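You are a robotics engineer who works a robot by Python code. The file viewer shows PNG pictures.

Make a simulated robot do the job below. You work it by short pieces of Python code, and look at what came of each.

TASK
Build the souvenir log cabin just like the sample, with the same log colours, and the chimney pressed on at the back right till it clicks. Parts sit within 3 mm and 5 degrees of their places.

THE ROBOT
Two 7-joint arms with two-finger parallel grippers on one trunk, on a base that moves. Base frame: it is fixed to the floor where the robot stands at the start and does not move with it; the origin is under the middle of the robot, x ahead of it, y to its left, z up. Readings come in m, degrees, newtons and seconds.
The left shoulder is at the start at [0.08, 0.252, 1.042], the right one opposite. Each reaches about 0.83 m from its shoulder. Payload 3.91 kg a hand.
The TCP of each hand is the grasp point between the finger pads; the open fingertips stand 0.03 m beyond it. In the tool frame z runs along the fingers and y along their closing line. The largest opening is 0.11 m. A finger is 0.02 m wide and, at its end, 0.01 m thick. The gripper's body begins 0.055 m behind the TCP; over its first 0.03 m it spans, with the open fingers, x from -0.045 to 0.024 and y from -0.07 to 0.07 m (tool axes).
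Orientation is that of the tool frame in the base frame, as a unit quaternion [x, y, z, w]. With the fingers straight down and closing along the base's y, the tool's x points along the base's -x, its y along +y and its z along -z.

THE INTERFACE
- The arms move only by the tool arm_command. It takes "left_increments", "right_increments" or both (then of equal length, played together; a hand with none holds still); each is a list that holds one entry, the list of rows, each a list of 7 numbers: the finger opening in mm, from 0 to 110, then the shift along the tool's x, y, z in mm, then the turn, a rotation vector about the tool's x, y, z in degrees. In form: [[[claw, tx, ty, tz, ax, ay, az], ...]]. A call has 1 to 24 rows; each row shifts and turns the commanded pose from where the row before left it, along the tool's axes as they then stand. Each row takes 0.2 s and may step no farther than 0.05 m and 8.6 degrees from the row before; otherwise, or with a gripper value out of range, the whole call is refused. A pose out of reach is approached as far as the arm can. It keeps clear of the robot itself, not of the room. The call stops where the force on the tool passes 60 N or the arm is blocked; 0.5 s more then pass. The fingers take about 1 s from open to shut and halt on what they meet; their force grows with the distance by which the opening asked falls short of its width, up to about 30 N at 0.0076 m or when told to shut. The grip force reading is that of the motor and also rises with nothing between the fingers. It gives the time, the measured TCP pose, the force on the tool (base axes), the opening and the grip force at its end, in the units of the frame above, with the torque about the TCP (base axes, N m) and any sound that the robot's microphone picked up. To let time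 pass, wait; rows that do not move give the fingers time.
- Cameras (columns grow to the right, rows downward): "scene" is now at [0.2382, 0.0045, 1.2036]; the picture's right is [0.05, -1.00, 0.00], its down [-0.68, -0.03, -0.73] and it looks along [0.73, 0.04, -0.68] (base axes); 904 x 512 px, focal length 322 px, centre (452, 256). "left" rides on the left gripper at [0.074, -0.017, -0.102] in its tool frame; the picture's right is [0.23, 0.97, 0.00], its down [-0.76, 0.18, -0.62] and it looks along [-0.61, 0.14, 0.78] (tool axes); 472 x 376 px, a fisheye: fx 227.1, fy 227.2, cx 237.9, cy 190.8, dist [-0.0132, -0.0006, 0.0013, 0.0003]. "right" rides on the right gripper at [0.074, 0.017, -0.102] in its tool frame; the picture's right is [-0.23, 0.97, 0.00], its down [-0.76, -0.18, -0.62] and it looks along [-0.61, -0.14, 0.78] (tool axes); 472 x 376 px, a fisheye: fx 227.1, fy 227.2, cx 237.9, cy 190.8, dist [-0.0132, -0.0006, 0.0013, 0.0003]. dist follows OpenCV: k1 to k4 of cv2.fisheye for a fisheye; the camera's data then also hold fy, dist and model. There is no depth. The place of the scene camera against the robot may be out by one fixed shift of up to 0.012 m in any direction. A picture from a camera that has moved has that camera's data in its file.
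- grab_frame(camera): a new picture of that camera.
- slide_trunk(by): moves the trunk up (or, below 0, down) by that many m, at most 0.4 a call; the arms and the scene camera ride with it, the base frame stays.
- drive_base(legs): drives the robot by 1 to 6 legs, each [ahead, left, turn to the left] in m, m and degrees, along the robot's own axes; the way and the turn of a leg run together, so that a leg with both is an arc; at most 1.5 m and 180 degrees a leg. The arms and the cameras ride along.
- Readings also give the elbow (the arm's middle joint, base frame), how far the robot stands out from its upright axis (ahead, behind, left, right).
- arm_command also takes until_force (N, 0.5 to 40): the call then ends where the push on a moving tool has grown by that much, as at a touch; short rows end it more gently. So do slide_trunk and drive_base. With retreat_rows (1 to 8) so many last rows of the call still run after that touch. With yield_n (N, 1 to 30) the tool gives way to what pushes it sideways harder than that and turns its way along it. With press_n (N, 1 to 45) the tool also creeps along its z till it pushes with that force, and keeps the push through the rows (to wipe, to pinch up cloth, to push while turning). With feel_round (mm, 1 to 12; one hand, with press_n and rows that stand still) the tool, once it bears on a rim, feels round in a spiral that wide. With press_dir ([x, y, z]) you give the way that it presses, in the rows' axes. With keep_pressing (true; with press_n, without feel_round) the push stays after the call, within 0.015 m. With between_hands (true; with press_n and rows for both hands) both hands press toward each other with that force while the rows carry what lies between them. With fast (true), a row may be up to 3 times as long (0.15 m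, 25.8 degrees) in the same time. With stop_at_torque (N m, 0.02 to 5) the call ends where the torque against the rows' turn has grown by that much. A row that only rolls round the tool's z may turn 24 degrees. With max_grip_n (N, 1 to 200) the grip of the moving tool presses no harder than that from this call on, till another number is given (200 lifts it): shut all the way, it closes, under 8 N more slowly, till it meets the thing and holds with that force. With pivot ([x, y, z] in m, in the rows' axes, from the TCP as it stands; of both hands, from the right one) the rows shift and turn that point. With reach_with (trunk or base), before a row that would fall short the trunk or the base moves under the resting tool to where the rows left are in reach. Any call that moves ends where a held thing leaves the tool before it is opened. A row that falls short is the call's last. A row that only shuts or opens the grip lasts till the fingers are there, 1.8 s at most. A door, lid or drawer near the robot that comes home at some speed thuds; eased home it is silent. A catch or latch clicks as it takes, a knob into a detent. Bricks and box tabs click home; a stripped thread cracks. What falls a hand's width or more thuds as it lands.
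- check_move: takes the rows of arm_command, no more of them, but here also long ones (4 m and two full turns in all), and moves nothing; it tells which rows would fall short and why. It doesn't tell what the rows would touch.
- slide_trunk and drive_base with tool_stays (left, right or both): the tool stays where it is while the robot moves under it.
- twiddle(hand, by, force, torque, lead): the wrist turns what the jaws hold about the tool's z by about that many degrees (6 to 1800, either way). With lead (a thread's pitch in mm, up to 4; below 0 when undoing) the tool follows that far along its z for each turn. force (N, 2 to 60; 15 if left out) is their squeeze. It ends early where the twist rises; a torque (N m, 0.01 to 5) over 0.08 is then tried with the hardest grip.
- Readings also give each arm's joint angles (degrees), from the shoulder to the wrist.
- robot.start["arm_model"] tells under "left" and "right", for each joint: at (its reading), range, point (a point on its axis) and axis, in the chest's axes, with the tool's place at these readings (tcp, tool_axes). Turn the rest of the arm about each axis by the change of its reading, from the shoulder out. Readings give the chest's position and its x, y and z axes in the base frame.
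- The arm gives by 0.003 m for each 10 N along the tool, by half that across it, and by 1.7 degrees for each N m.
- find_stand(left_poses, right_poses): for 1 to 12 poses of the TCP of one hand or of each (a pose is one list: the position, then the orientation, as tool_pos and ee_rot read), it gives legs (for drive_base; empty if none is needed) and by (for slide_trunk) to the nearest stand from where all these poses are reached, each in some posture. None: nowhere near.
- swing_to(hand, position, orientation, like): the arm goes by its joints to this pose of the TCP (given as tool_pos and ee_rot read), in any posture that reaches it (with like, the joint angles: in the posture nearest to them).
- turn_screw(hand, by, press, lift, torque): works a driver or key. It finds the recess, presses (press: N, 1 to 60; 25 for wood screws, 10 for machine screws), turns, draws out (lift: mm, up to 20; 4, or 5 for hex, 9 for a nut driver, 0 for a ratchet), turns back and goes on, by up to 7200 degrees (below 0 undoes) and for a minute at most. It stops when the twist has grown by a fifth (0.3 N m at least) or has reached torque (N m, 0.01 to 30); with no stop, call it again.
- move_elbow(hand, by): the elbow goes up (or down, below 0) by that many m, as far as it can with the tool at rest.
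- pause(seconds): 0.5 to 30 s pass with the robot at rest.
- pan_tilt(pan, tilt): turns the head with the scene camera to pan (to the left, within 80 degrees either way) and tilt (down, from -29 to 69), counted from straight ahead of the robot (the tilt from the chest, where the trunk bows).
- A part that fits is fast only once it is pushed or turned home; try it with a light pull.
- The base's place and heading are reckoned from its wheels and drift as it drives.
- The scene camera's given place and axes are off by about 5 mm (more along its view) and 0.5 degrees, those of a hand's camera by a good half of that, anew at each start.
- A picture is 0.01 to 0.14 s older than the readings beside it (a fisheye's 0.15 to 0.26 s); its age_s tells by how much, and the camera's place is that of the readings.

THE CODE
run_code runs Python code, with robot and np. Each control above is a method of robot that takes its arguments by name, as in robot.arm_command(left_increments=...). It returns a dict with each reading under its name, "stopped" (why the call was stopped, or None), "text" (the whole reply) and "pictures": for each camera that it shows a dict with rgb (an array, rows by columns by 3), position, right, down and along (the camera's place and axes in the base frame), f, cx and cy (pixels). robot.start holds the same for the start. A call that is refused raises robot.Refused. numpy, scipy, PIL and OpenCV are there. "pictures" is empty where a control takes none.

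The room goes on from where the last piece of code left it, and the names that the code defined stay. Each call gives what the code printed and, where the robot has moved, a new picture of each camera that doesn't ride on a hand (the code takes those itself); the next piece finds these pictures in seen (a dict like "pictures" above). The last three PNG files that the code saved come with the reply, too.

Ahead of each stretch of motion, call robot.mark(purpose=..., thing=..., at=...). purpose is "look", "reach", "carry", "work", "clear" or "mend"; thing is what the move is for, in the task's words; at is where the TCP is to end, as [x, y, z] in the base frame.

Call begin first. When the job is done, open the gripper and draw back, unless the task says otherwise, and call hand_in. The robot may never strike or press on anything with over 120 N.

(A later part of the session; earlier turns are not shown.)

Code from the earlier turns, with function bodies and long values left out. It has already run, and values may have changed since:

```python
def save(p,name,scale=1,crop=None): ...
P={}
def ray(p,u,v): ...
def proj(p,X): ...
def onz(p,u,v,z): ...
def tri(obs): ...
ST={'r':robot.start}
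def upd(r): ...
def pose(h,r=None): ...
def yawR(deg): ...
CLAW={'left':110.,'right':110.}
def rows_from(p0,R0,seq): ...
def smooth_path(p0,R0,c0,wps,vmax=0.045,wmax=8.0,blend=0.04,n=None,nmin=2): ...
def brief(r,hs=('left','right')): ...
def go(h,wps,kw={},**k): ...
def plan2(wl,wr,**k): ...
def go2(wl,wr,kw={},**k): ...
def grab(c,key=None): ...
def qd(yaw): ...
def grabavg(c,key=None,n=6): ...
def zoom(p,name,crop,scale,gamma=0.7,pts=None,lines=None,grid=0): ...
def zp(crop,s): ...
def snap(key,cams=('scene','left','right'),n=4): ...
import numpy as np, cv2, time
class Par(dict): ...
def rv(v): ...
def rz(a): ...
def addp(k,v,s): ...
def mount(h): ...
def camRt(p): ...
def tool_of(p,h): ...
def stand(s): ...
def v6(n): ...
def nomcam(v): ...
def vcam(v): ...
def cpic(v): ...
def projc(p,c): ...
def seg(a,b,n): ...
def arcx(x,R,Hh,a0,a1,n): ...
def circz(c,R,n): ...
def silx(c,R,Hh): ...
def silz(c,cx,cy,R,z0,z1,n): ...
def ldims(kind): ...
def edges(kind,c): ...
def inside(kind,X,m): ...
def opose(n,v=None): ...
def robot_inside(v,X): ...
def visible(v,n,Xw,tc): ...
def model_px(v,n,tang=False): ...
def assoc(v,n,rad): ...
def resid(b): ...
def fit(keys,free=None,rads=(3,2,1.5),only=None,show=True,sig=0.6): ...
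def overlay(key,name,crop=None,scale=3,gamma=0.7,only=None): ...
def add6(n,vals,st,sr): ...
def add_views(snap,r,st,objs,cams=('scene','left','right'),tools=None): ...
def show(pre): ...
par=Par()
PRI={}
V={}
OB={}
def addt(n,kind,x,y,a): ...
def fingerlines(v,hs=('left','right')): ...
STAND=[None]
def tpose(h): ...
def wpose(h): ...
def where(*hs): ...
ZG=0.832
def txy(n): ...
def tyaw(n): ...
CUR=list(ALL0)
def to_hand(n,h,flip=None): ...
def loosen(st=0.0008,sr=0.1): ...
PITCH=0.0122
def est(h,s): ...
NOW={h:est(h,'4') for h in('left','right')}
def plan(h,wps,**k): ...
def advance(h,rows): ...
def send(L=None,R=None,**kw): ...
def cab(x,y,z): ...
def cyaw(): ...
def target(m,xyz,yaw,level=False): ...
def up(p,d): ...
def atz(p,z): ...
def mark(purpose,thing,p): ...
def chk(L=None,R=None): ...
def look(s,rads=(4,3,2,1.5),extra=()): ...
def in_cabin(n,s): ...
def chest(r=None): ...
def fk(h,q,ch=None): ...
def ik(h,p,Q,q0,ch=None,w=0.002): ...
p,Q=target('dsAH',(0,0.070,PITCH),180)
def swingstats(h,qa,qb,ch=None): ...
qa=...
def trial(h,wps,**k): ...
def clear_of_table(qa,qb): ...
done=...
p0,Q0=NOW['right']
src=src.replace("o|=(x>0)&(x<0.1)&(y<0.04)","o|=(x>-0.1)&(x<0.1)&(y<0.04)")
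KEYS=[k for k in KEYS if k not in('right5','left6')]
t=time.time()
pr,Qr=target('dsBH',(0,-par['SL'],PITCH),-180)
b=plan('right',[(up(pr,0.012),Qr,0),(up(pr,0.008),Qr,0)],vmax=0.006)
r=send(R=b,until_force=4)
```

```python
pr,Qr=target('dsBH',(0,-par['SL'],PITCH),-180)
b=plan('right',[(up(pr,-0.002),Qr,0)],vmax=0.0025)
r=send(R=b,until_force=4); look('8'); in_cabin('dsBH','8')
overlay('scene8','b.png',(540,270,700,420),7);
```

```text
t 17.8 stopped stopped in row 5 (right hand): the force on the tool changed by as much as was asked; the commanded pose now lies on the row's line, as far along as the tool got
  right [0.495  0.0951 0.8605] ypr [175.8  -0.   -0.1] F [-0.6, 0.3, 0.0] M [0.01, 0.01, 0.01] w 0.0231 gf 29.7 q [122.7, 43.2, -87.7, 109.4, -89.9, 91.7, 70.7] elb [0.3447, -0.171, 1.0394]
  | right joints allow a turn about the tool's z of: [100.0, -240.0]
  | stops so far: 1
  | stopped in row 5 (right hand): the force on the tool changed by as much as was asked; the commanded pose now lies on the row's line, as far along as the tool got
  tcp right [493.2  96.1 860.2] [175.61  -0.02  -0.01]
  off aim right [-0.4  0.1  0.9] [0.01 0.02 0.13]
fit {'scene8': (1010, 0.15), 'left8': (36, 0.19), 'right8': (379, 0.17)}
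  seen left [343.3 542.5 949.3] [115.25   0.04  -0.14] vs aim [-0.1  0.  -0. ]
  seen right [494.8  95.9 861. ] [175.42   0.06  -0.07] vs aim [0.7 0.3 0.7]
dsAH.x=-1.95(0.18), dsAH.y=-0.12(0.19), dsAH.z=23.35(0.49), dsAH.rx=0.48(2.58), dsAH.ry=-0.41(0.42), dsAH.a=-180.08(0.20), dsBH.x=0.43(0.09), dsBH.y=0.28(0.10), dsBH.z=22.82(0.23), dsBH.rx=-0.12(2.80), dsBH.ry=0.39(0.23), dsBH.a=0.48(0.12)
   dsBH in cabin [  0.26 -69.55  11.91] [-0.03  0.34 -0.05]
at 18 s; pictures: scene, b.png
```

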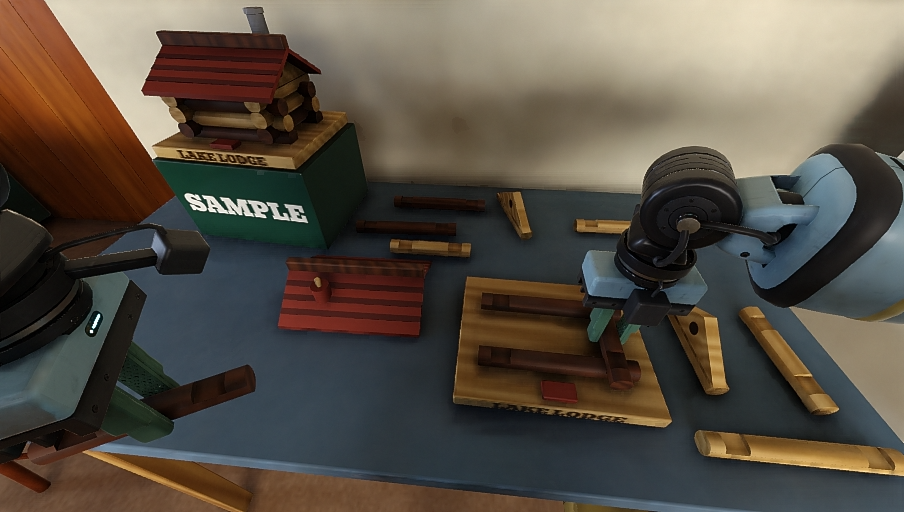

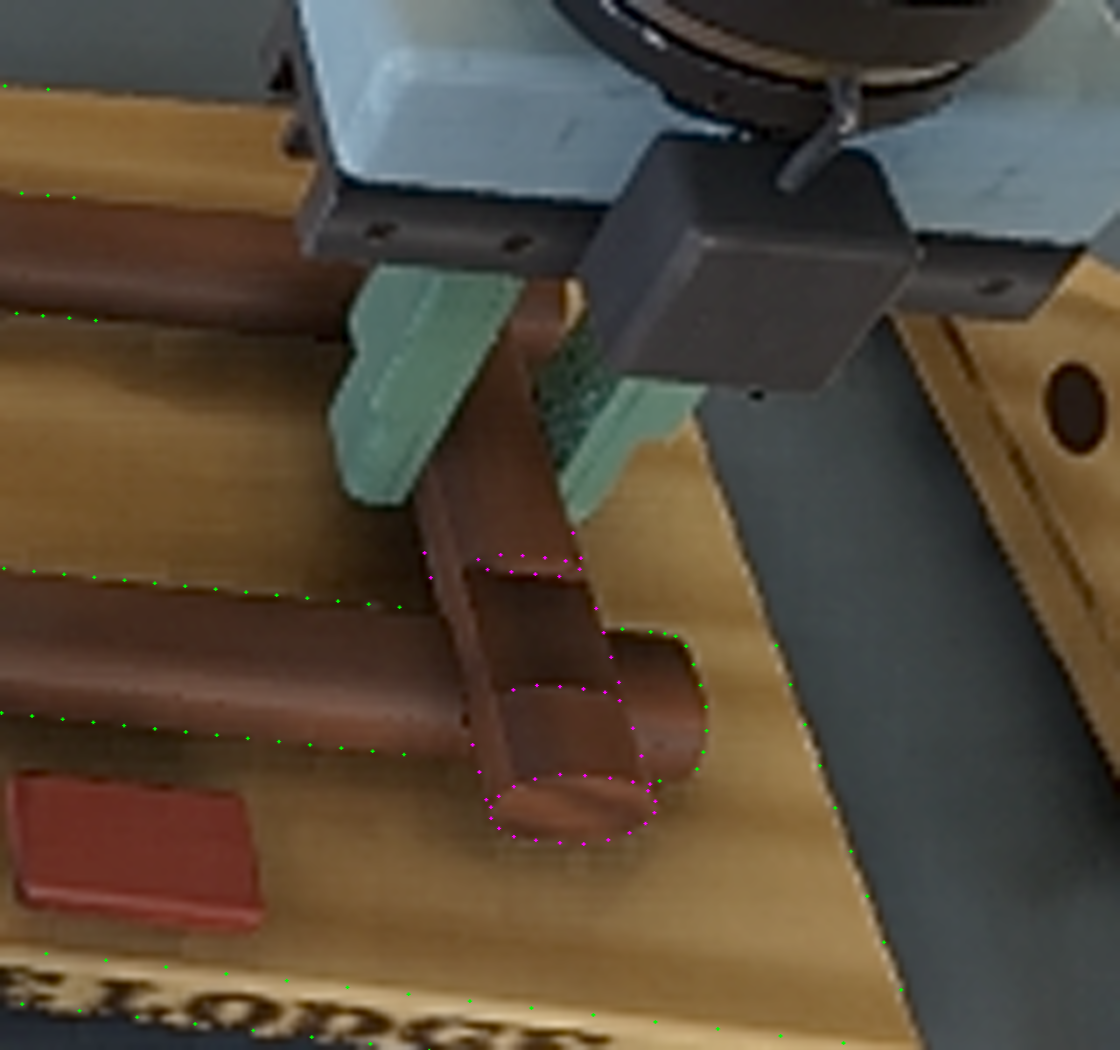

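```python
PITCH=0.012
def to_cabin(n,xyz,yaw):
    m=n+'C'; OB[m]=dict(kind=OB[n]['kind'],on='cabin'); add6(m,[*xyz,0,0,np.radians(yaw)],[0.002,0.002,0.002],[1,1,1.5])
    CUR.remove(n+'H'); CUR.append(m)
p0,Q0=NOW['right']; CLAW['right']=44
b=[[44.]+[0.]*6]+plan('right',[(atz(p0,0.92),Q0,44),([0.43,-0.04,0.935],yawR(-125),50)],blend=0.025)
if chk(R=b):
    mark('clear','dark short log',[0.43,-0.04,0.935]); r=send(R=b); print(r['stands out'])
    to_cabin('dsB',(0,-0.07,PITCH),0); look('9',extra=('dsBC.',))
    qa=np.array(r['left_joint angles']); B_=[0.43,0.38,0.97]; qb,e=ik('left',np.array(B_),yawR(150),np.array([142,35,-88,119,-70,95,55.])); print(qb.round(0),swingstats('left',qa,qb),clear_of_table(qa,qb))
    try:
        mark('carry','dark short log',p)
        r=upd(robot.swing_to(hand='left',position=B_,orientation=[float(x) for x in yawR(150).as_quat()],like=[float(x) for x in qb])); brief(r); where(); NOW['left']=wpose('left')
    except robot.Refused as ex: print(ex)
```

```text
check 12 every row is in reach
t 20.8 stopped None
  right [ 0.4328 -0.0411  0.9352] ypr [-124.6   -0.5   -0.1] F [0.1, 0.3, 0.0] M [-0.01, 0.02, 0.01] w 0.0501 gf 0.1 q [127.0, 67.7, -78.8, 120.6, -81.0, 102.2, -1.3] elb [0.2309, -0.2659, 1.0573]
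  | right joints allow a turn about the tool's z of: [170.0, -170.0]
  | stops so far: 1
  tcp right [431.9 -41.  936.1] [-124.68   -0.36   -0.24]
  off aim right [ 2.4 -1.   0.7] [-0.16  0.4   0.32]
[0.514, 0.315, 0.609, 0.619]
fit {'scene9': (1233, 0.14), 'left9': (35, 0.19), 'right9': (291, 0.54)}
  seen left [343.2 542.5 949.4] [115.25   0.05  -0.15] vs aim [-0.1 -0.1  0.1]
  seen right [432.8 -39.5 936.4] [-124.83   -0.27   -0.23] vs aim [2.8 0.5 1.4]
dsAH.x=-1.97(0.18), dsAH.y=-0.05(0.19), dsAH.z=23.49(0.49), dsAH.rx=-0.18(2.71), dsAH.ry=-0.39(0.41), dsAH.a=-180.03(0.20), dsBC.x=-1.68(0.16), dsBC.y=-69.72(0.16), dsBC.z=12.44(0.26), dsBC.rx=0.03(0.99), dsBC.ry=-0.96(0.26), dsBC.a=0.52(0.17)
[141.  31. -89. 114. -72.  93.  53.] {'dev': np.float64(0.095), 'sink': np.float64(0.019), 'len': np.float64(0.383), 'tilt': 35, 'xmax': np.float64(0.43), 'ymax': np.float64(0.637), 'elbz': np.float64(0.952)} 0.043
it found no way there; nothing moved
at 21 s; pictures: scene
```

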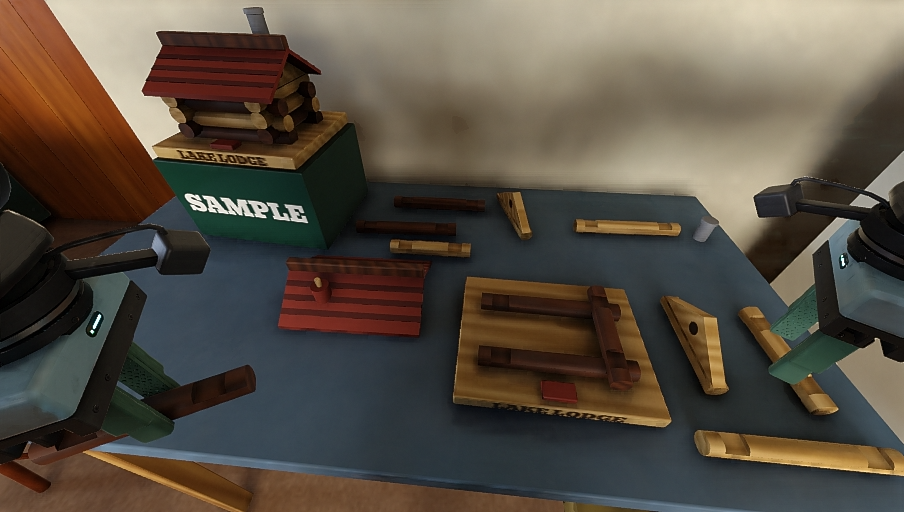

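```python
for x in(0.70,0.72,0.74,0.77,0.80,0.84):
    print(x,end=' '); trial('right',[([x,0.03,0.835],yawR(-93),50)])
for x in(0.36,0.34,0.32,0.30):
    print(x,end=' '); trial('right',[([x,0.03,0.89],yawR(-93),50)])
for x in(0.77,0.82): print(robot.find_stand(right_poses=[[x,0.03,0.835]+qd(-93)])['text'])
def ch_at(x,y,hd):
    Rc,tc=chest(); b=np.array([0.0,0.283,0]); Rz=rz(np.radians(hd)); return Rz@Rc,Rz@(tc-b)+np.array([x,y,0])
for st in[(0,.283,-20),(0,.283,-25),(0,.283,-30),(0.05,.29,-30),(0.05,.29,-35),(0.1,.30,-35)]:
    ch=ch_at(*st); q,e=ik('left',up(p,0.0),Q,qa,ch); q2,e2=ik('right',np.array(txy('llF')+[ZG]),yawR(-93),np.array(ST['r']['right_joint angles']),ch)
    q3,e3=ik('right',cab(-.045,0,.047),yawR(-94),q2,ch)
    print(st,q.round(0),round(e,2),fk('left',q,ch)[2][3],'|',fk('right',q2,ch)[2][3],q3.round(0),round(e3,2))
overlay('right9','a.png',(0,0,472,280),3); overlay('scene9','b.png',(540,270,700,420),7); zoom(P['scene9'],'c.png',(640,0,904,400),3,grid=20);
```

```text
0.7 8 every row is in reach
0.72 9 every row is in reach
0.74 9 right hand would fall short: row 9 (row 9: the arm is stretched; short by 0.017 m and 1.0 degrees; the last pose is in reach with the trunk moved by -0.1 m; with reach_with the robot looks for a place from which the rows are in reach)
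0.77 10 right hand would fall short: row 8, 9, 10 (row 8: the arm is stretched; short by 0.003 m and 0.0 degrees; no clear posture reaches the last pose from here; it does with the base 0.1 m ahead and 0.0 to the left; it does with the tool turned by [-1.0, -30.0, 0.0] degrees about the base axes; with reach_with the robot looks for a place from which the rows are in reach)
0.8 11 right hand would fall short: row 9, 10, 11 (row 9: the arm is stretched; short by 0.037 m and 3.0 degrees; no clear posture reaches the last pose from here; it does with the base 0.2 m ahead and 0.0 to the left; with reach_with the robot looks for a place from which the rows are in reach)
0.84 11 right hand would fall short: row 8, 9, 10, 11 (row 8: the arm is stretched; short by 0.029 m and 2.0 degrees; no clear posture reaches the last pose from here; it does with the base 0.2 m ahead and 0.0 to the left; with reach_with the robot looks for a place from which the rows are in reach)
0.36 6 every row is in reach
0.34 6 every row is in reach
0.32 6 right hand would fall short: row 5, 6 (row 5: joint 4 at its end (1 is at the shoulder); short by 0.009 m and 2.0 degrees; the last pose is in reach with the trunk moved by -0.1 m; with reach_with the robot looks for a place from which the rows are in reach)
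0.3 6 right hand would fall short: row 5, 6 (row 5: joint 4 at its end (1 is at the shoulder); short by 0.029 m and 5.0 degrees; the last pose is in reach with the trunk moved by -0.15 m; with reach_with the robot looks for a place from which the rows are in reach)
legs: [[0.225, 0.0, 0.0]]
by: 0.0
legs: [[0.225, 0.0, 0.0]]
by: 0.0
(0, 0.283, -20) [-48. 147.  80. 106. -84.  83.  89.] 0.0 [0.4887 0.5408 1.0845] | [ 0.1358 -0.2803  1.02  ] [122.   6. -85.  92. -91.  94. -20.] 0.0
(0, 0.283, -25) [-32. 144.  61. 112. -76.  70.  89.] 0.0 [0.4919 0.5272 1.1477] | [ 0.1277 -0.2705  1.0191] [123.  -1. -86.  86. -91.  94. -24.] 0.0
(0, 0.283, -30) [-31. 136.  60. 117. -78.  72.  92.] 0.0 [0.5069 0.5296 1.141 ] | [ 0.1187 -0.2586  1.0192] [123.  -8. -86.  79. -91.  94. -29.] 0.0
(0.05, 0.29, -30) [-30. 138.  61. 125. -80.  71. 102.] 0.0 [0.5574 0.523  1.1478] | [ 0.1292 -0.2723  1.018 ] [122.  -2. -86.  94. -91.  94. -20.] 0.0
(0.05, 0.29, -35) [-29. 130.  60. 129. -82.  73. 105.] 0.0 [0.5719 0.5233 1.1375] | [ 0.1199 -0.2603  1.0181] [123.  -8. -86.  88. -91.  94. -25.] 0.0
(0.1, 0.3, -35) [-30. 136.  62. 135. -82.  71. 116.] 0.0 [0.6243 0.5027 1.1474] | [ 0.126  -0.2683  1.0173] [122.  -2. -86. 102. -90.  95. -17.] 0.0
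at 21 s; pictures: scene, a.png, b.png, c.png
```

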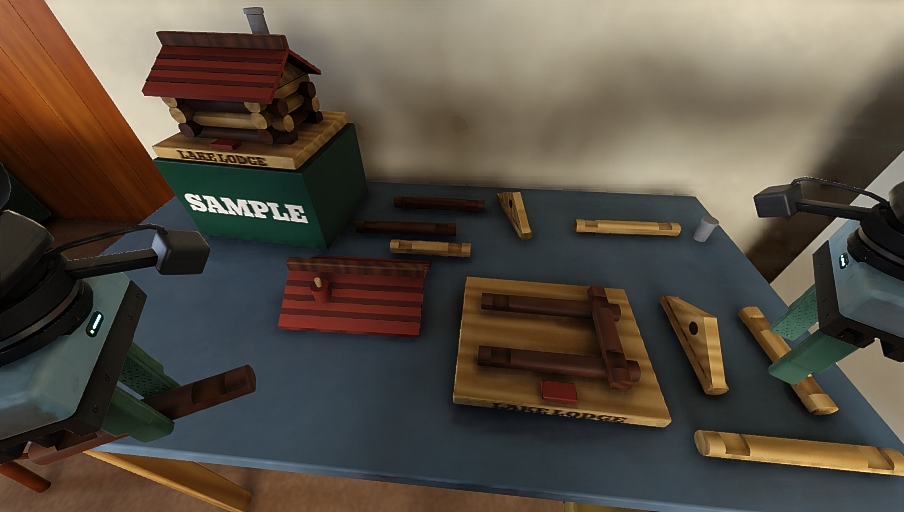

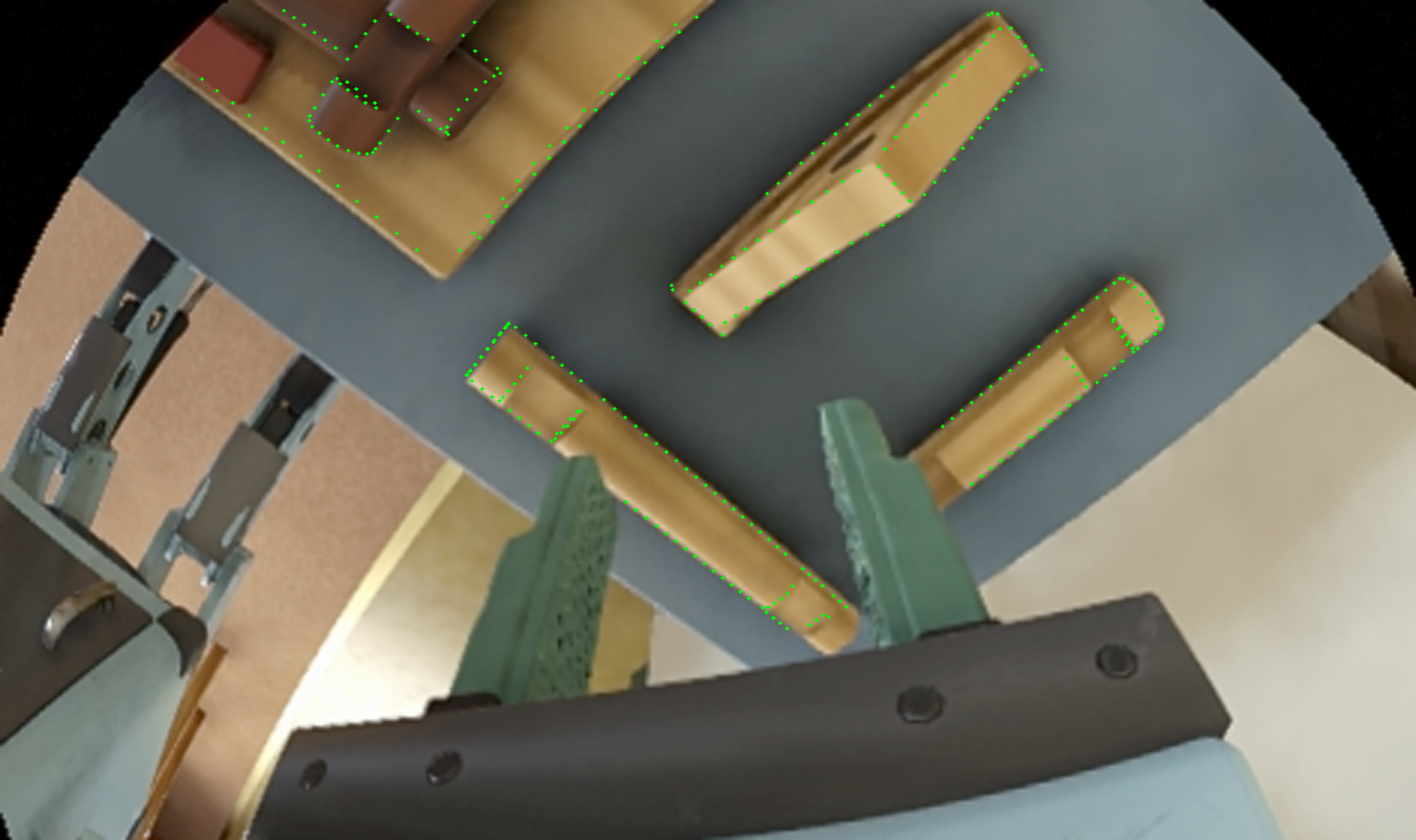

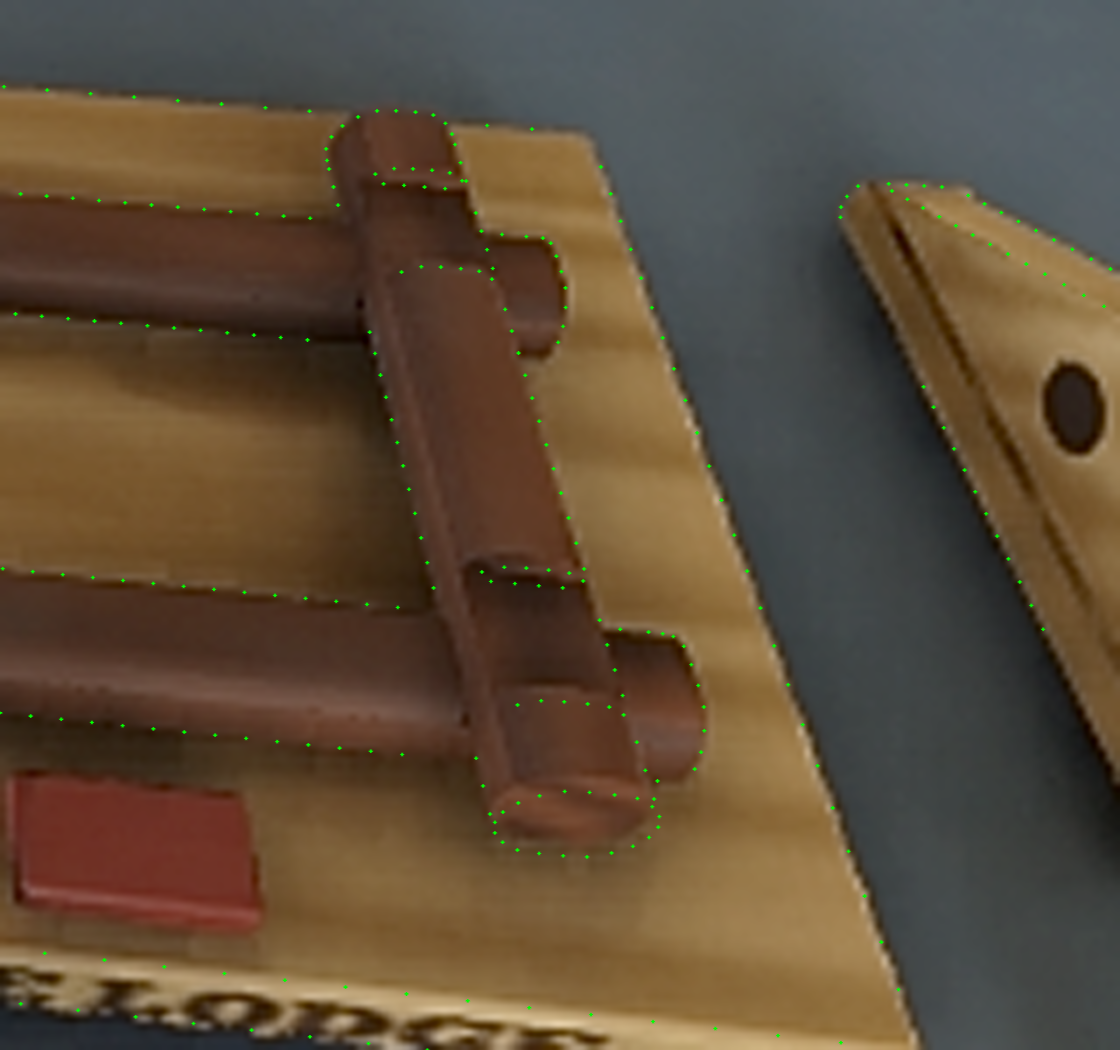

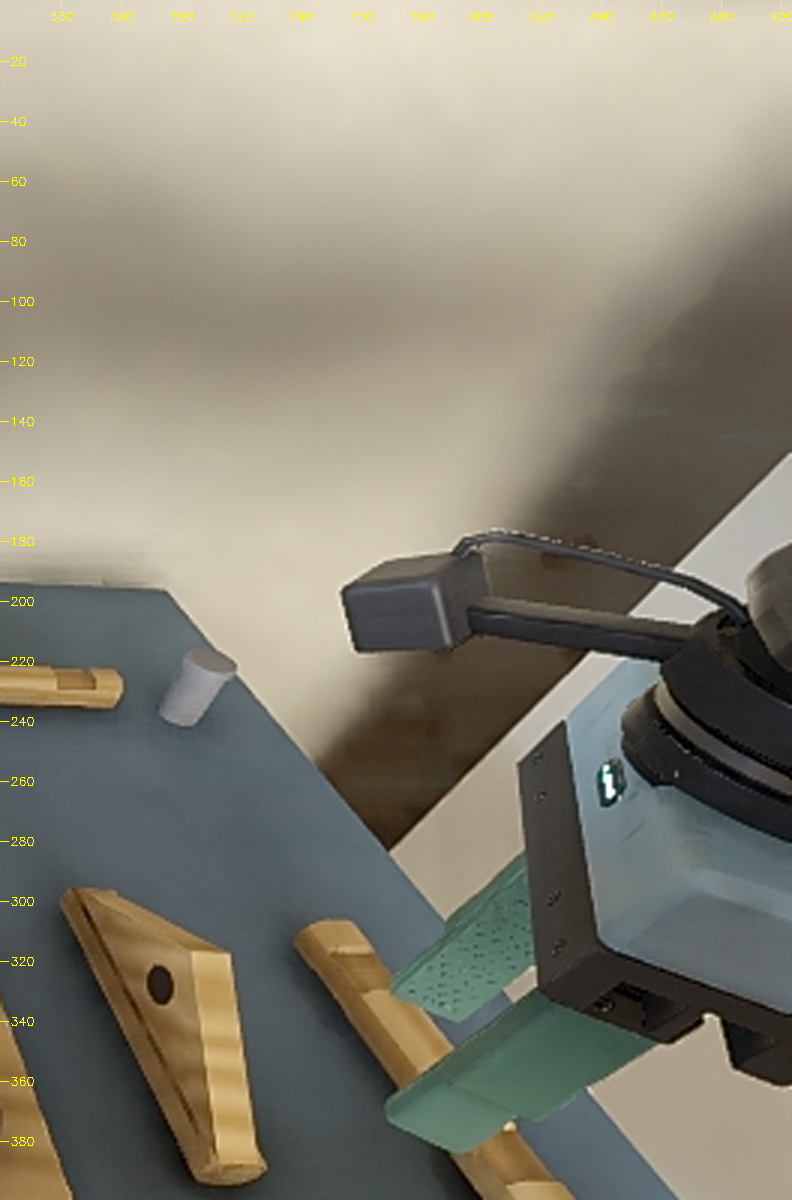

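```python
old=src[src.index("        a,b,h=par['Pa'],par['Pb'],par['Ph']; q="):src.index("    elif kind=='gable':\n        R,Hh,H,S,W,F=ldims(kind); H=par['GH']; T,A,B")]
new='''        h,rb=par['Ph'],par['Pr']
        for ax,a,b in((0,par['Pa'],par['Pb']),(1,par['Pb'],par['Pa'])):
            for s in(-1,1):
                out=s*c[ax]-a; zc=-rb if out<0 else -h+rb
                d=np.array([out+rb,c[2]-zc]); d=d/np.linalg.norm(d); e=s*(a-rb+rb*d[1]); z=zc-rb*d[0]
                E.append(seg([e,-b,z],[e,b,z],24) if ax==0 else seg([-b,e,z],[b,e,z],24))
'''
src=src.replace(old,new).replace("if kind=='plate': return (x<par['Pa']+m)&(y<par['Pb']+m)&(z<-0.0003)&(z>-par['Ph'])","if kind=='plate': return (x<par['Pa']-.0012)&(y<par['Pb']-.0012)&(z<-0.0005)&(z>-par['Ph'])")
exec(src); addp('Pr',0.0015,0.0005); par['Pa']=.1; par['Pb']=.125; par['Ph']=.020; par['Oz']=.0083; par['plate.x']-=0.0008; par['Ox']=0
def reset(pre):
    for k in par:
        if k.startswith(pre): par[k]=PRI[k][0]
reset(('dsBC.','v_right9.')); V['left9']['skip']=V['left5']['skip']
KEYS=[k for k in KEYS if k not in('left7','left8','left9','scene7','scene4')]
fit(KEYS,rads=(2,2,1.5,1.5)); show(lambda k:'.' not in k or k.startswith(('c_','dsAH','dsBC','plate','v_right9')))
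for k in('scene8','scene9'):
    R,t,_,_,_=V[k]['hands']['right']; print(k,proj(cpic(k),[t+R@[.074,.017,-.102],t+R@[-.074,-.017,-.102],t+R@[-.074,.017,-.102]]).round(0).tolist())
```

```text
fit {'scene0': (577, 0.15), 'left0': (556, 0.33), 'right0': (343, 0.16), 'scene2': (445, 0.14), 'left2': (378, 0.27), 'right2': (239, 0.16), 'scene3': (1000, 0.14), 'left3': (160, 0.22), 'right3': (410, 0.18), 'left4': (55, 0.15), 'right4': (230, 0.19), 'scene5': (1218, 0.14), 'left5': (25, 0.5), 'scene6': (1003, 0.14), 'right6': (427, 0.23), 'right7': (394, 0.12), 'scene8': (988, 0.14), 'right8': (383, 0.13), 'scene9': (1205, 0.13), 'right9': (277, 0.42)}
zt=797.78(1.17), R=12.56(0.02), Hh=11.60(0.07), HS=73.10(0.08), HL=98.01(0.10), SS=45.05(0.05), SL=70.01(0.08), W=12.40(0.03), F=6.22(0.08), Pa=99.48(0.13), Pb=125.08(0.13), Ph=22.29(0.24), Ox=-0.34(0.07), Oy=-0.09(0.06), GH=73.14(0.10), GT=8.06(0.03), GA=51.64(0.11), GB=6.01(0.11), RL=105.46(0.14), RW=77.18(0.11), RA=55.01(0.24), RB=7.17(0.20), Rt=5.62(0.16), Rrt=5.51(0.08), Rrh=70.18(0.22), Rrl=104.68(0.22), Kx=45.53(0.46), Ky=33.46(0.65), Kz=53.45(0.78), KR=12.85(0.12), Kr=3.97(0.13), Kh=14.00(3.00), CR=12.03(0.14), CR2=13.13(0.23), CH=42.89(0.42), Cc=6.00(2.00), c_scene.x=-0.57(0.41), c_scene.y=-4.52(0.88), c_scene.z=2.98(0.86), c_scene.rx=-0.07(0.03), c_scene.ry=0.17(0.04), c_scene.a=0.39(0.04), c_left.x=1.17(0.39), c_left.y=-1.49(0.83), c_left.z=-1.22(0.96), c_left.rx=0.02(0.10), c_left.ry=0.14(0.08), c_left.a=-0.01(0.07), c_right.x=0.77(0.22), c_right.y=-0.91(0.75), c_right.z=-1.31(0.91), c_right.rx=-0.24(0.04), c_right.ry=0.01(0.04), c_right.a=-0.01(0.04), plate.x=500.38(0.22), plate.y=165.02(0.21), plate.a=-4.03(0.05), Oz=5.90(0.22), dsAH.x=-2.49(0.41), dsAH.y=0.40(0.35), dsAH.z=23.56(1.18), dsAH.rx=0.94(1.94), dsAH.ry=-0.34(0.28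), dsAH.a=-180.00(0.16), dsBC.x=0.68(0.24), dsBC.y=-70.23(0.18), dsBC.z=11.47(0.32), dsBC.rx=0.07(0.99), dsBC.ry=0.12(0.23), dsBC.a=-0.02(0.17), v_right9.x=0.54(0.22), v_right9.y=0.62(0.23), v_right9.z=0.06(0.20), v_right9.rx=0.03(0.04), v_right9.ry=-0.05(0.04), v_right9.a=-0.18(0.03), Pr=2.45(0.36)
scene8 [[640.0, 226.0], [651.0, 324.0], [691.0, 327.0]]
scene9 [[780.0, 213.0], [1080.0, 323.0], [1053.0, 290.0]]
at 21 s; pictures: none, as the robot has not moved
```

```python
def score(k,only=None):
    o={}
    for n in V[k]['objs']:
        if n in V[k].get('skip',()) or (only and n not in only): continue
        b=assoc(V[k],n,2)
        if b is not None and (b['w']>0.2).sum()>3: o[n]=(int((b['w']>0.2).sum()),round(float(np.median(np.abs(resid(b))[b['w']>0.2])),2))
    return o
for k in('right9','right6','right8','scene9'): print(k,score(k))
rng=np.random.default_rng(0); keep={k:par[k] for k in par if k.startswith('v_right9.')}
for i in range(6):
    for k in keep: par[k]=rng.normal()*PRI[k][1]*1.5
    fit(['right9'],free=lambda k:k in keep,rads=(3,2,2,1.5,1.5)); show('v_right9')
overlay('right9','a.png',(20,0,400,230),5);overlay('right6','b.png',(0,0,420,250),4);
```

```text
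right9 {'plate': (28, 0.51), 'sillF': (20, 1.3), 'lsB': (62, 0.35), 'llF': (98, 0.66), 'gR': (88, 0.27), 'dsBC': (34, 1.5)}
right6 {'plate': (64, 0.25), 'sillF': (54, 0.26), 'sillB': (87, 0.35), 'lsB': (56, 0.24), 'llF': (40, 0.34), 'gR': (81, 0.17), 'roof': (53, 0.31), 'dsBH': (57, 0.17)}
right8 {'plate': (57, 0.11), 'sillF': (28, 0.15), 'sillB': (88, 0.19), 'lsB': (38, 0.2), 'llF': (43, 0.19), 'gR': (79, 0.13), 'roof': (47, 0.11), 'dsBH': (56, 0.14)}
scene9 {'plate': (93, 0.14), 'sillF': (91, 0.17), 'sillB': (87, 0.14), 'llB': (130, 0.16), 'lsA': (109, 0.14), 'dl1': (118, 0.16), 'dl2': (110, 0.16), 'lsB': (60, 0.16), 'llF': (123, 0.14), 'gR': (99, 0.13), 'gL': (99, 0.14), 'roof': (255, 0.16), 'chim': (55, 0.14), 'dsAH': (50, 0.12), 'dsBC': (100, 0.17)}
fit {'right9': (278, 0.42)}
v_right9.x=0.55(0.16), v_right9.y=0.62(0.14), v_right9.z=0.05(0.15), v_right9.rx=0.03(0.03), v_right9.ry=-0.05(0.03), v_right9.a=-0.18(0.03)
fit {'right9': (278, 0.42)}
v_right9.x=0.55(0.16), v_right9.y=0.62(0.14), v_right9.z=0.05(0.15), v_right9.rx=0.03(0.03), v_right9.ry=-0.05(0.03), v_right9.a=-0.18(0.03)
fit {'right9': (278, 0.42)}
v_right9.x=0.55(0.16), v_right9.y=0.62(0.14), v_right9.z=0.05(0.15), v_right9.rx=0.03(0.03), v_right9.ry=-0.05(0.03), v_right9.a=-0.18(0.03)
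fit {'right9': (278, 0.42)}
v_right9.x=0.55(0.16), v_right9.y=0.62(0.14), v_right9.z=0.05(0.15), v_right9.rx=0.03(0.03), v_right9.ry=-0.05(0.03), v_right9.a=-0.18(0.03)
fit {'right9': (278, 0.42)}
v_right9.x=0.55(0.16), v_right9.y=0.62(0.14), v_right9.z=0.05(0.15), v_right9.rx=0.03(0.03), v_right9.ry=-0.05(0.03), v_right9.a=-0.18(0.03)
fit {'right9': (278, 0.42)}
v_right9.x=0.55(0.16), v_right9.y=0.62(0.14), v_right9.z=0.05(0.15), v_right9.rx=0.03(0.03), v_right9.ry=-0.05(0.03), v_right9.a=-0.18(0.03)
at 21 s; pictures: a.png, b.png
```

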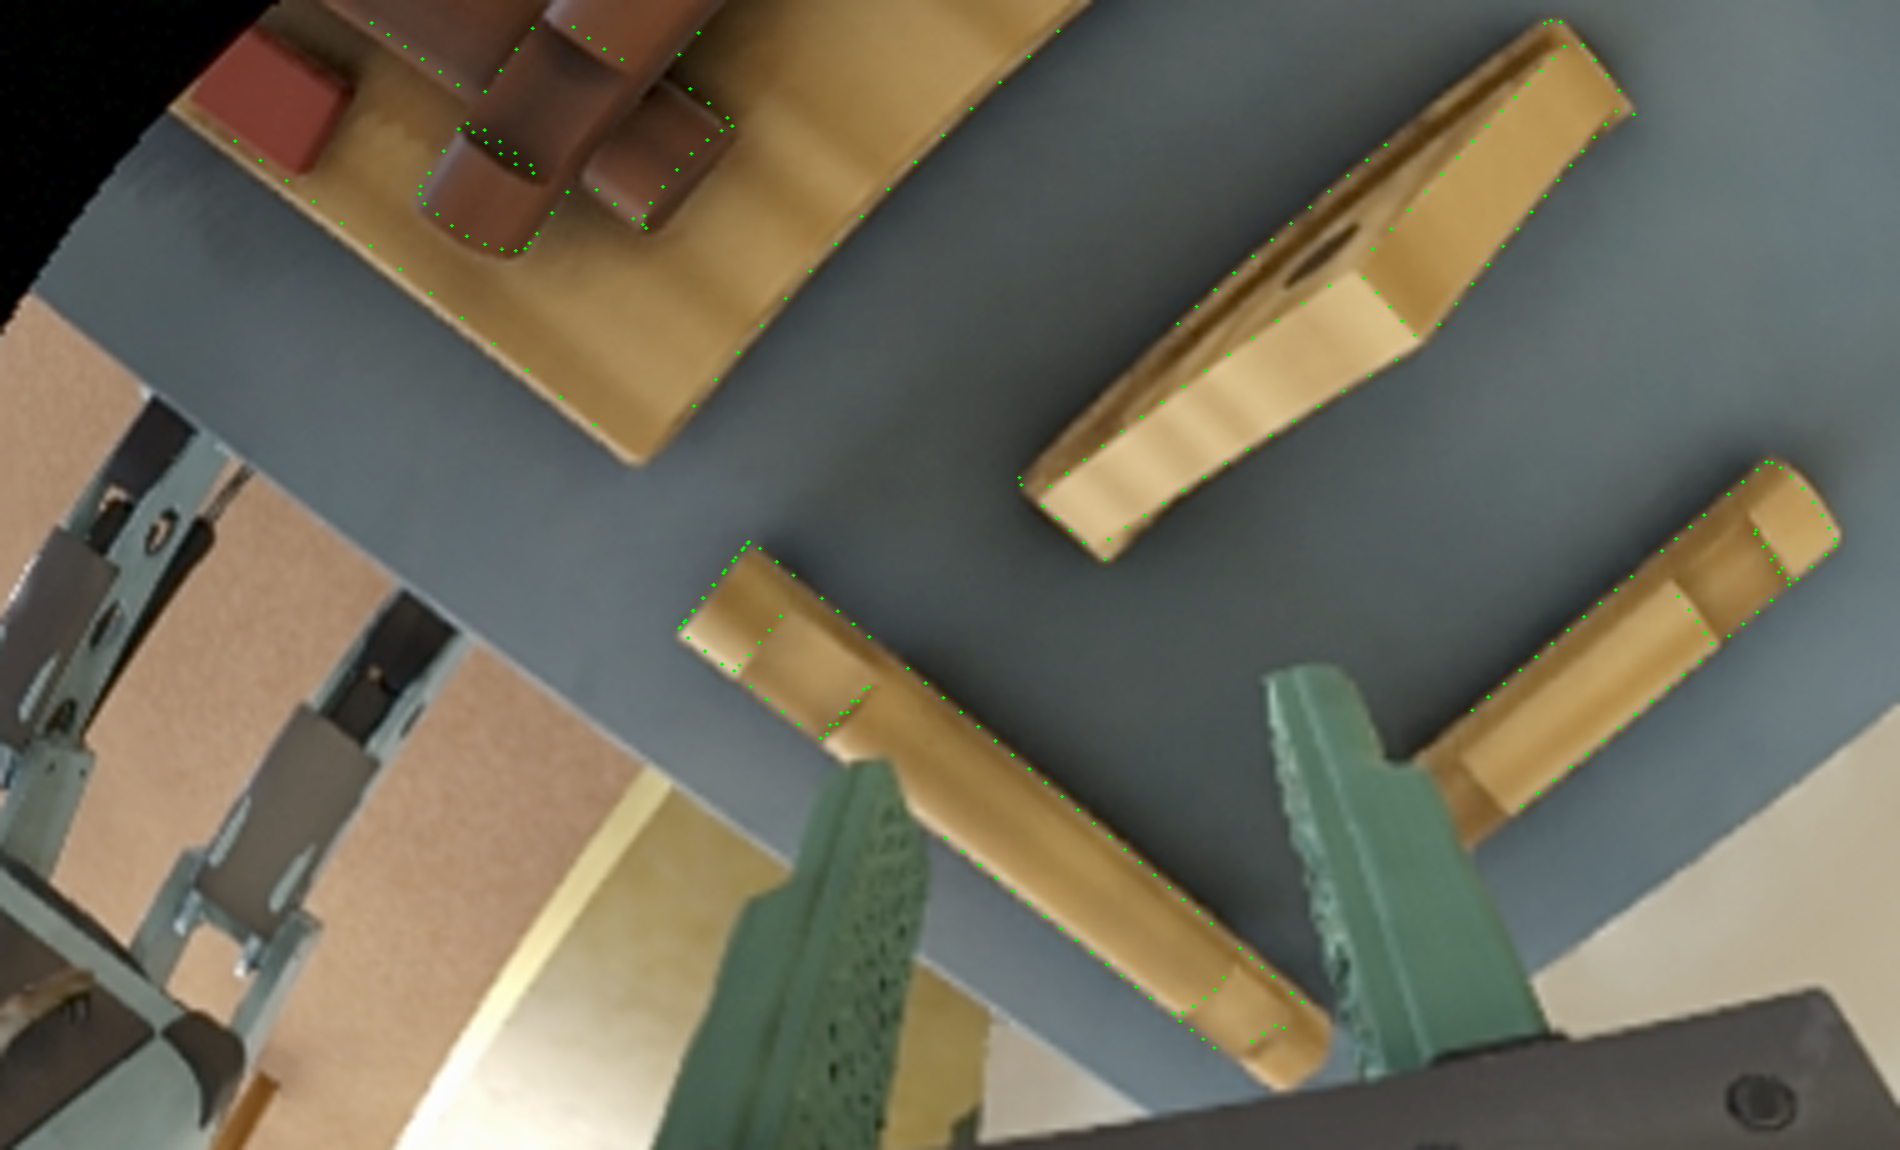

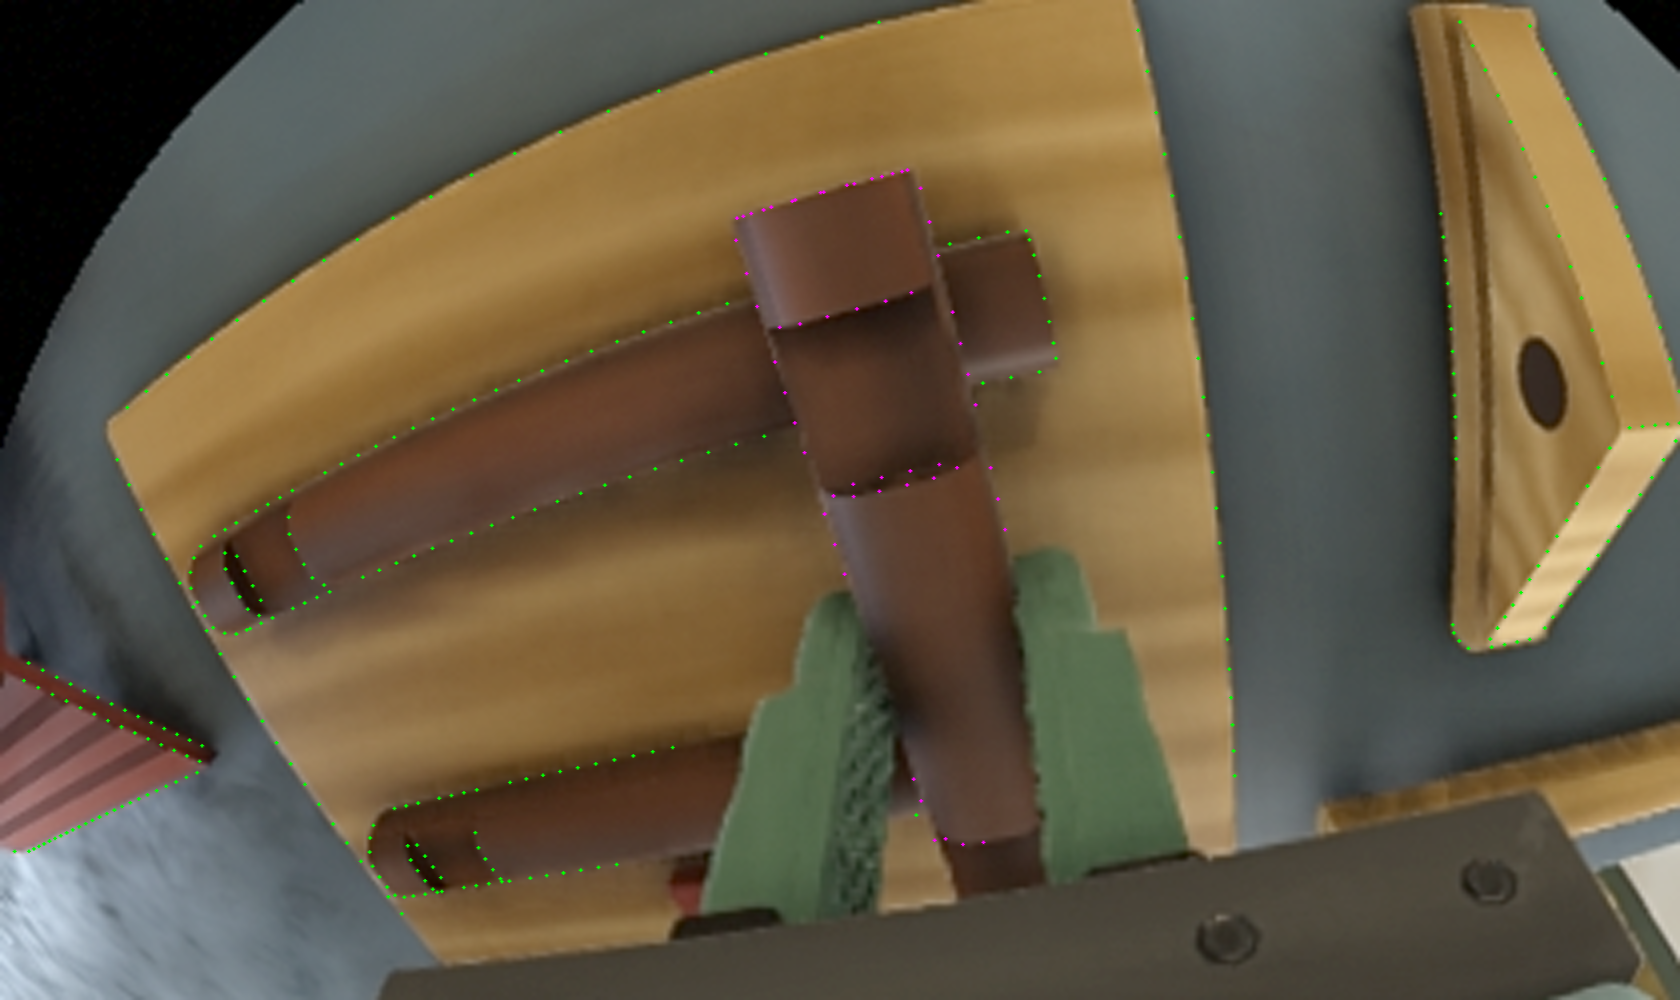

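```python
KEYS=[k for k in KEYS if k not in('right9','right6','left5')]
ps=[grab('right') for i in range(4)]
print([(q['age_s'],q['position'].tolist(),round(float(np.abs(q['rgb'].astype(float)-P['right9']['rgb']).mean()),2)) for q in ps],P['right9']['position'],P['right9']['age_s'])
fit(KEYS,rads=(1.5,1.5),show=False)
look('10',rads=(3,2,1.5,1.5)); print(score('right10')); KEYS=KEYS[:-3]
show(lambda k:'.' not in k or k.startswith(('c_','dsAH','dsBC','plate')))
```

```text
[(0.188, [0.4889, 0.0104, 1.0376], 0.67), (0.188, [0.4889, 0.0104, 1.0376], 4.11), (0.188, [0.4889, 0.0104, 1.0376], 5.55), (0.188, [0.4889, 0.0104, 1.0376], 2.38)] [0.4889 0.0104 1.0376] 0.188
fit {'scene10': (1205, 0.13), 'left10': (34, 0.22), 'right10': (279, 0.44)}
  seen left [343.1 542.5 949.4] [115.25   0.05  -0.14] vs aim [-0. -0. -0.]
  seen right [432.8 -39.4 935.9] [-124.86   -0.26   -0.22] vs aim [ 0.   0.1 -0.5]
dsAH.x=-2.27(0.18), dsAH.y=0.05(0.20), dsAH.z=23.86(0.50), dsAH.rx=-0.23(2.71), dsAH.ry=-0.35(0.41), dsAH.a=-180.04(0.21)
{'plate': (28, 0.6), 'sillF': (20, 1.28), 'lsB': (62, 0.36), 'llF': (99, 0.67), 'gR': (88, 0.34), 'dsBC': (34, 1.46)}
zt=797.95(1.17), R=12.54(0.02), Hh=11.56(0.07), HS=72.98(0.08), HL=97.85(0.11), SS=44.98(0.05), SL=69.89(0.08), W=12.39(0.03), F=6.20(0.08), Pa=99.23(0.14), Pb=124.81(0.14), Ph=22.25(0.25), Ox=-0.38(0.08), Oy=-0.10(0.07), GH=73.02(0.11), GT=8.09(0.04), GA=51.52(0.12), GB=5.96(0.12), RL=105.20(0.14), RW=77.03(0.11), RA=54.94(0.25), RB=7.35(0.22), Rt=5.52(0.19), Rrt=5.48(0.08), Rrh=70.16(0.23), Rrl=104.41(0.23), Kx=45.51(0.46), Ky=33.31(0.65), Kz=53.38(0.78), KR=12.82(0.12), Kr=3.96(0.13), Kh=14.00(3.00), CR=11.99(0.14), CR2=13.12(0.22), CH=42.88(0.41), Cc=6.00(2.00), c_scene.x=-0.91(0.43), c_scene.y=-4.15(0.88), c_scene.z=3.71(0.88), c_scene.rx=-0.04(0.03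), c_scene.ry=0.20(0.05), c_scene.a=0.39(0.04), c_left.x=1.17(0.39), c_left.y=-2.10(0.84), c_left.z=-0.87(0.97), c_left.rx=-0.03(0.10), c_left.ry=0.11(0.08), c_left.a=-0.03(0.07), c_right.x=0.56(0.23), c_right.y=-0.32(0.77), c_right.z=-1.09(0.92), c_right.rx=-0.21(0.05), c_right.ry=-0.02(0.04), c_right.a=0.01(0.05), plate.x=500.29(0.24), plate.y=165.44(0.22), plate.a=-4.01(0.06), Oz=5.95(0.23), dsAH.x=-2.27(0.18), dsAH.y=0.05(0.20), dsAH.z=23.86(0.50), dsAH.rx=-0.23(2.71), dsAH.ry=-0.35(0.41), dsAH.a=-180.04(0.21), dsBC.x=0.62(0.88), dsBC.y=-70.01(0.60), dsBC.z=11.54(1.22), dsBC.rx=0.06(0.99), dsBC.ry=0.19(0.36), dsBC.a=-0.14(0.23), Pr=2.31(0.37)
at 21 s; pictures: none, as the robot has not moved
```

```python
def new_stand(name):
    prev=STAND[0]; vals=[0]*6 if prev is None else [par[prev+'.'+k] for k in('x','y','z','rx','ry','a')]
    add6(name,vals,[0.008,0.008,0.0005],[0.05,0.05,1.0]); STAND[0]=name
def relocate(s,name,rads=(9,7,5,3,2,1.5)):
    new_stand(name); snap(s); add_views(s,ST['r'],name,CUR)
    fit([c+s for c in('scene','left','right')],rads=rads,free=lambda k:k.startswith(name+'.'),only=[n for n in CUR if OB[n]['on'] not in('left','right')]); show(name)
    for h in('left','right'): NOW[h]=wpose(h)
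mark('carry','dark short log',[0.42,0.366,0.95])
r=upd(robot.drive_base(legs=[[0,0,-26]],tool_stays='right')); brief(r); print(r['robot x, y, heading'],r['stands out'],r['chest position'])
relocate('11','stA'); where()
p,Q=target('dsAH',(0,0.070,PITCH),180)
trial('left',[(atz(p,0.915),Q,0),(up(p,0.012),Q,0),(up(p,-0.003),Q,0)])
overlay('scene11','a.png',scale=2);
```

```text
t 25.0 stopped None
  left [0.4232 0.3683 0.9489] ypr [89.5  0.   0. ] F [0.0, 0.4, 0.4] M [-0.01, -0.01, 0.01] w 0.0228 gf 30.0 q [-17.7, 115.3, 69.1, 139.3, -68.5, 87.8, 6.2] elb [0.431, 0.6755, 1.1386]
  right [ 0.4345 -0.0375  0.9356] ypr [-124.3   -0.5   -0.3] F [-0.3, 0.2, -0.2] M [0.0, 0.02, 0.04] w 0.0501 gf 0.1 q [128.2, 25.8, -82.4, 93.2, -84.9, 100.0, -13.2] elb [0.1908, -0.2213, 1.0735]
  | stops so far: 1
[-0.0001, 0.2842, -25.6] [0.59, 0.315, 0.609, 0.438] [0.0574, 0.2555, 1.0536]
fit {'scene11': (826, 0.17), 'left11': (157, 0.74), 'right11': (194, 0.93)}
stA.x=1.60(0.07), stA.y=3.88(0.05), stA.z=0.68(0.08), stA.rx=-0.09(0.03), stA.ry=0.13(0.02), stA.a=0.14(0.02)
  tcp left [422.9 372.5 950.1] [89.61  0.14  0.05]
  tcp right [436.8 -34.9 935.9] [-124.24   -0.76   -0.36]
14 every row is in reach
at 25 s; pictures: scene, a.png
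```

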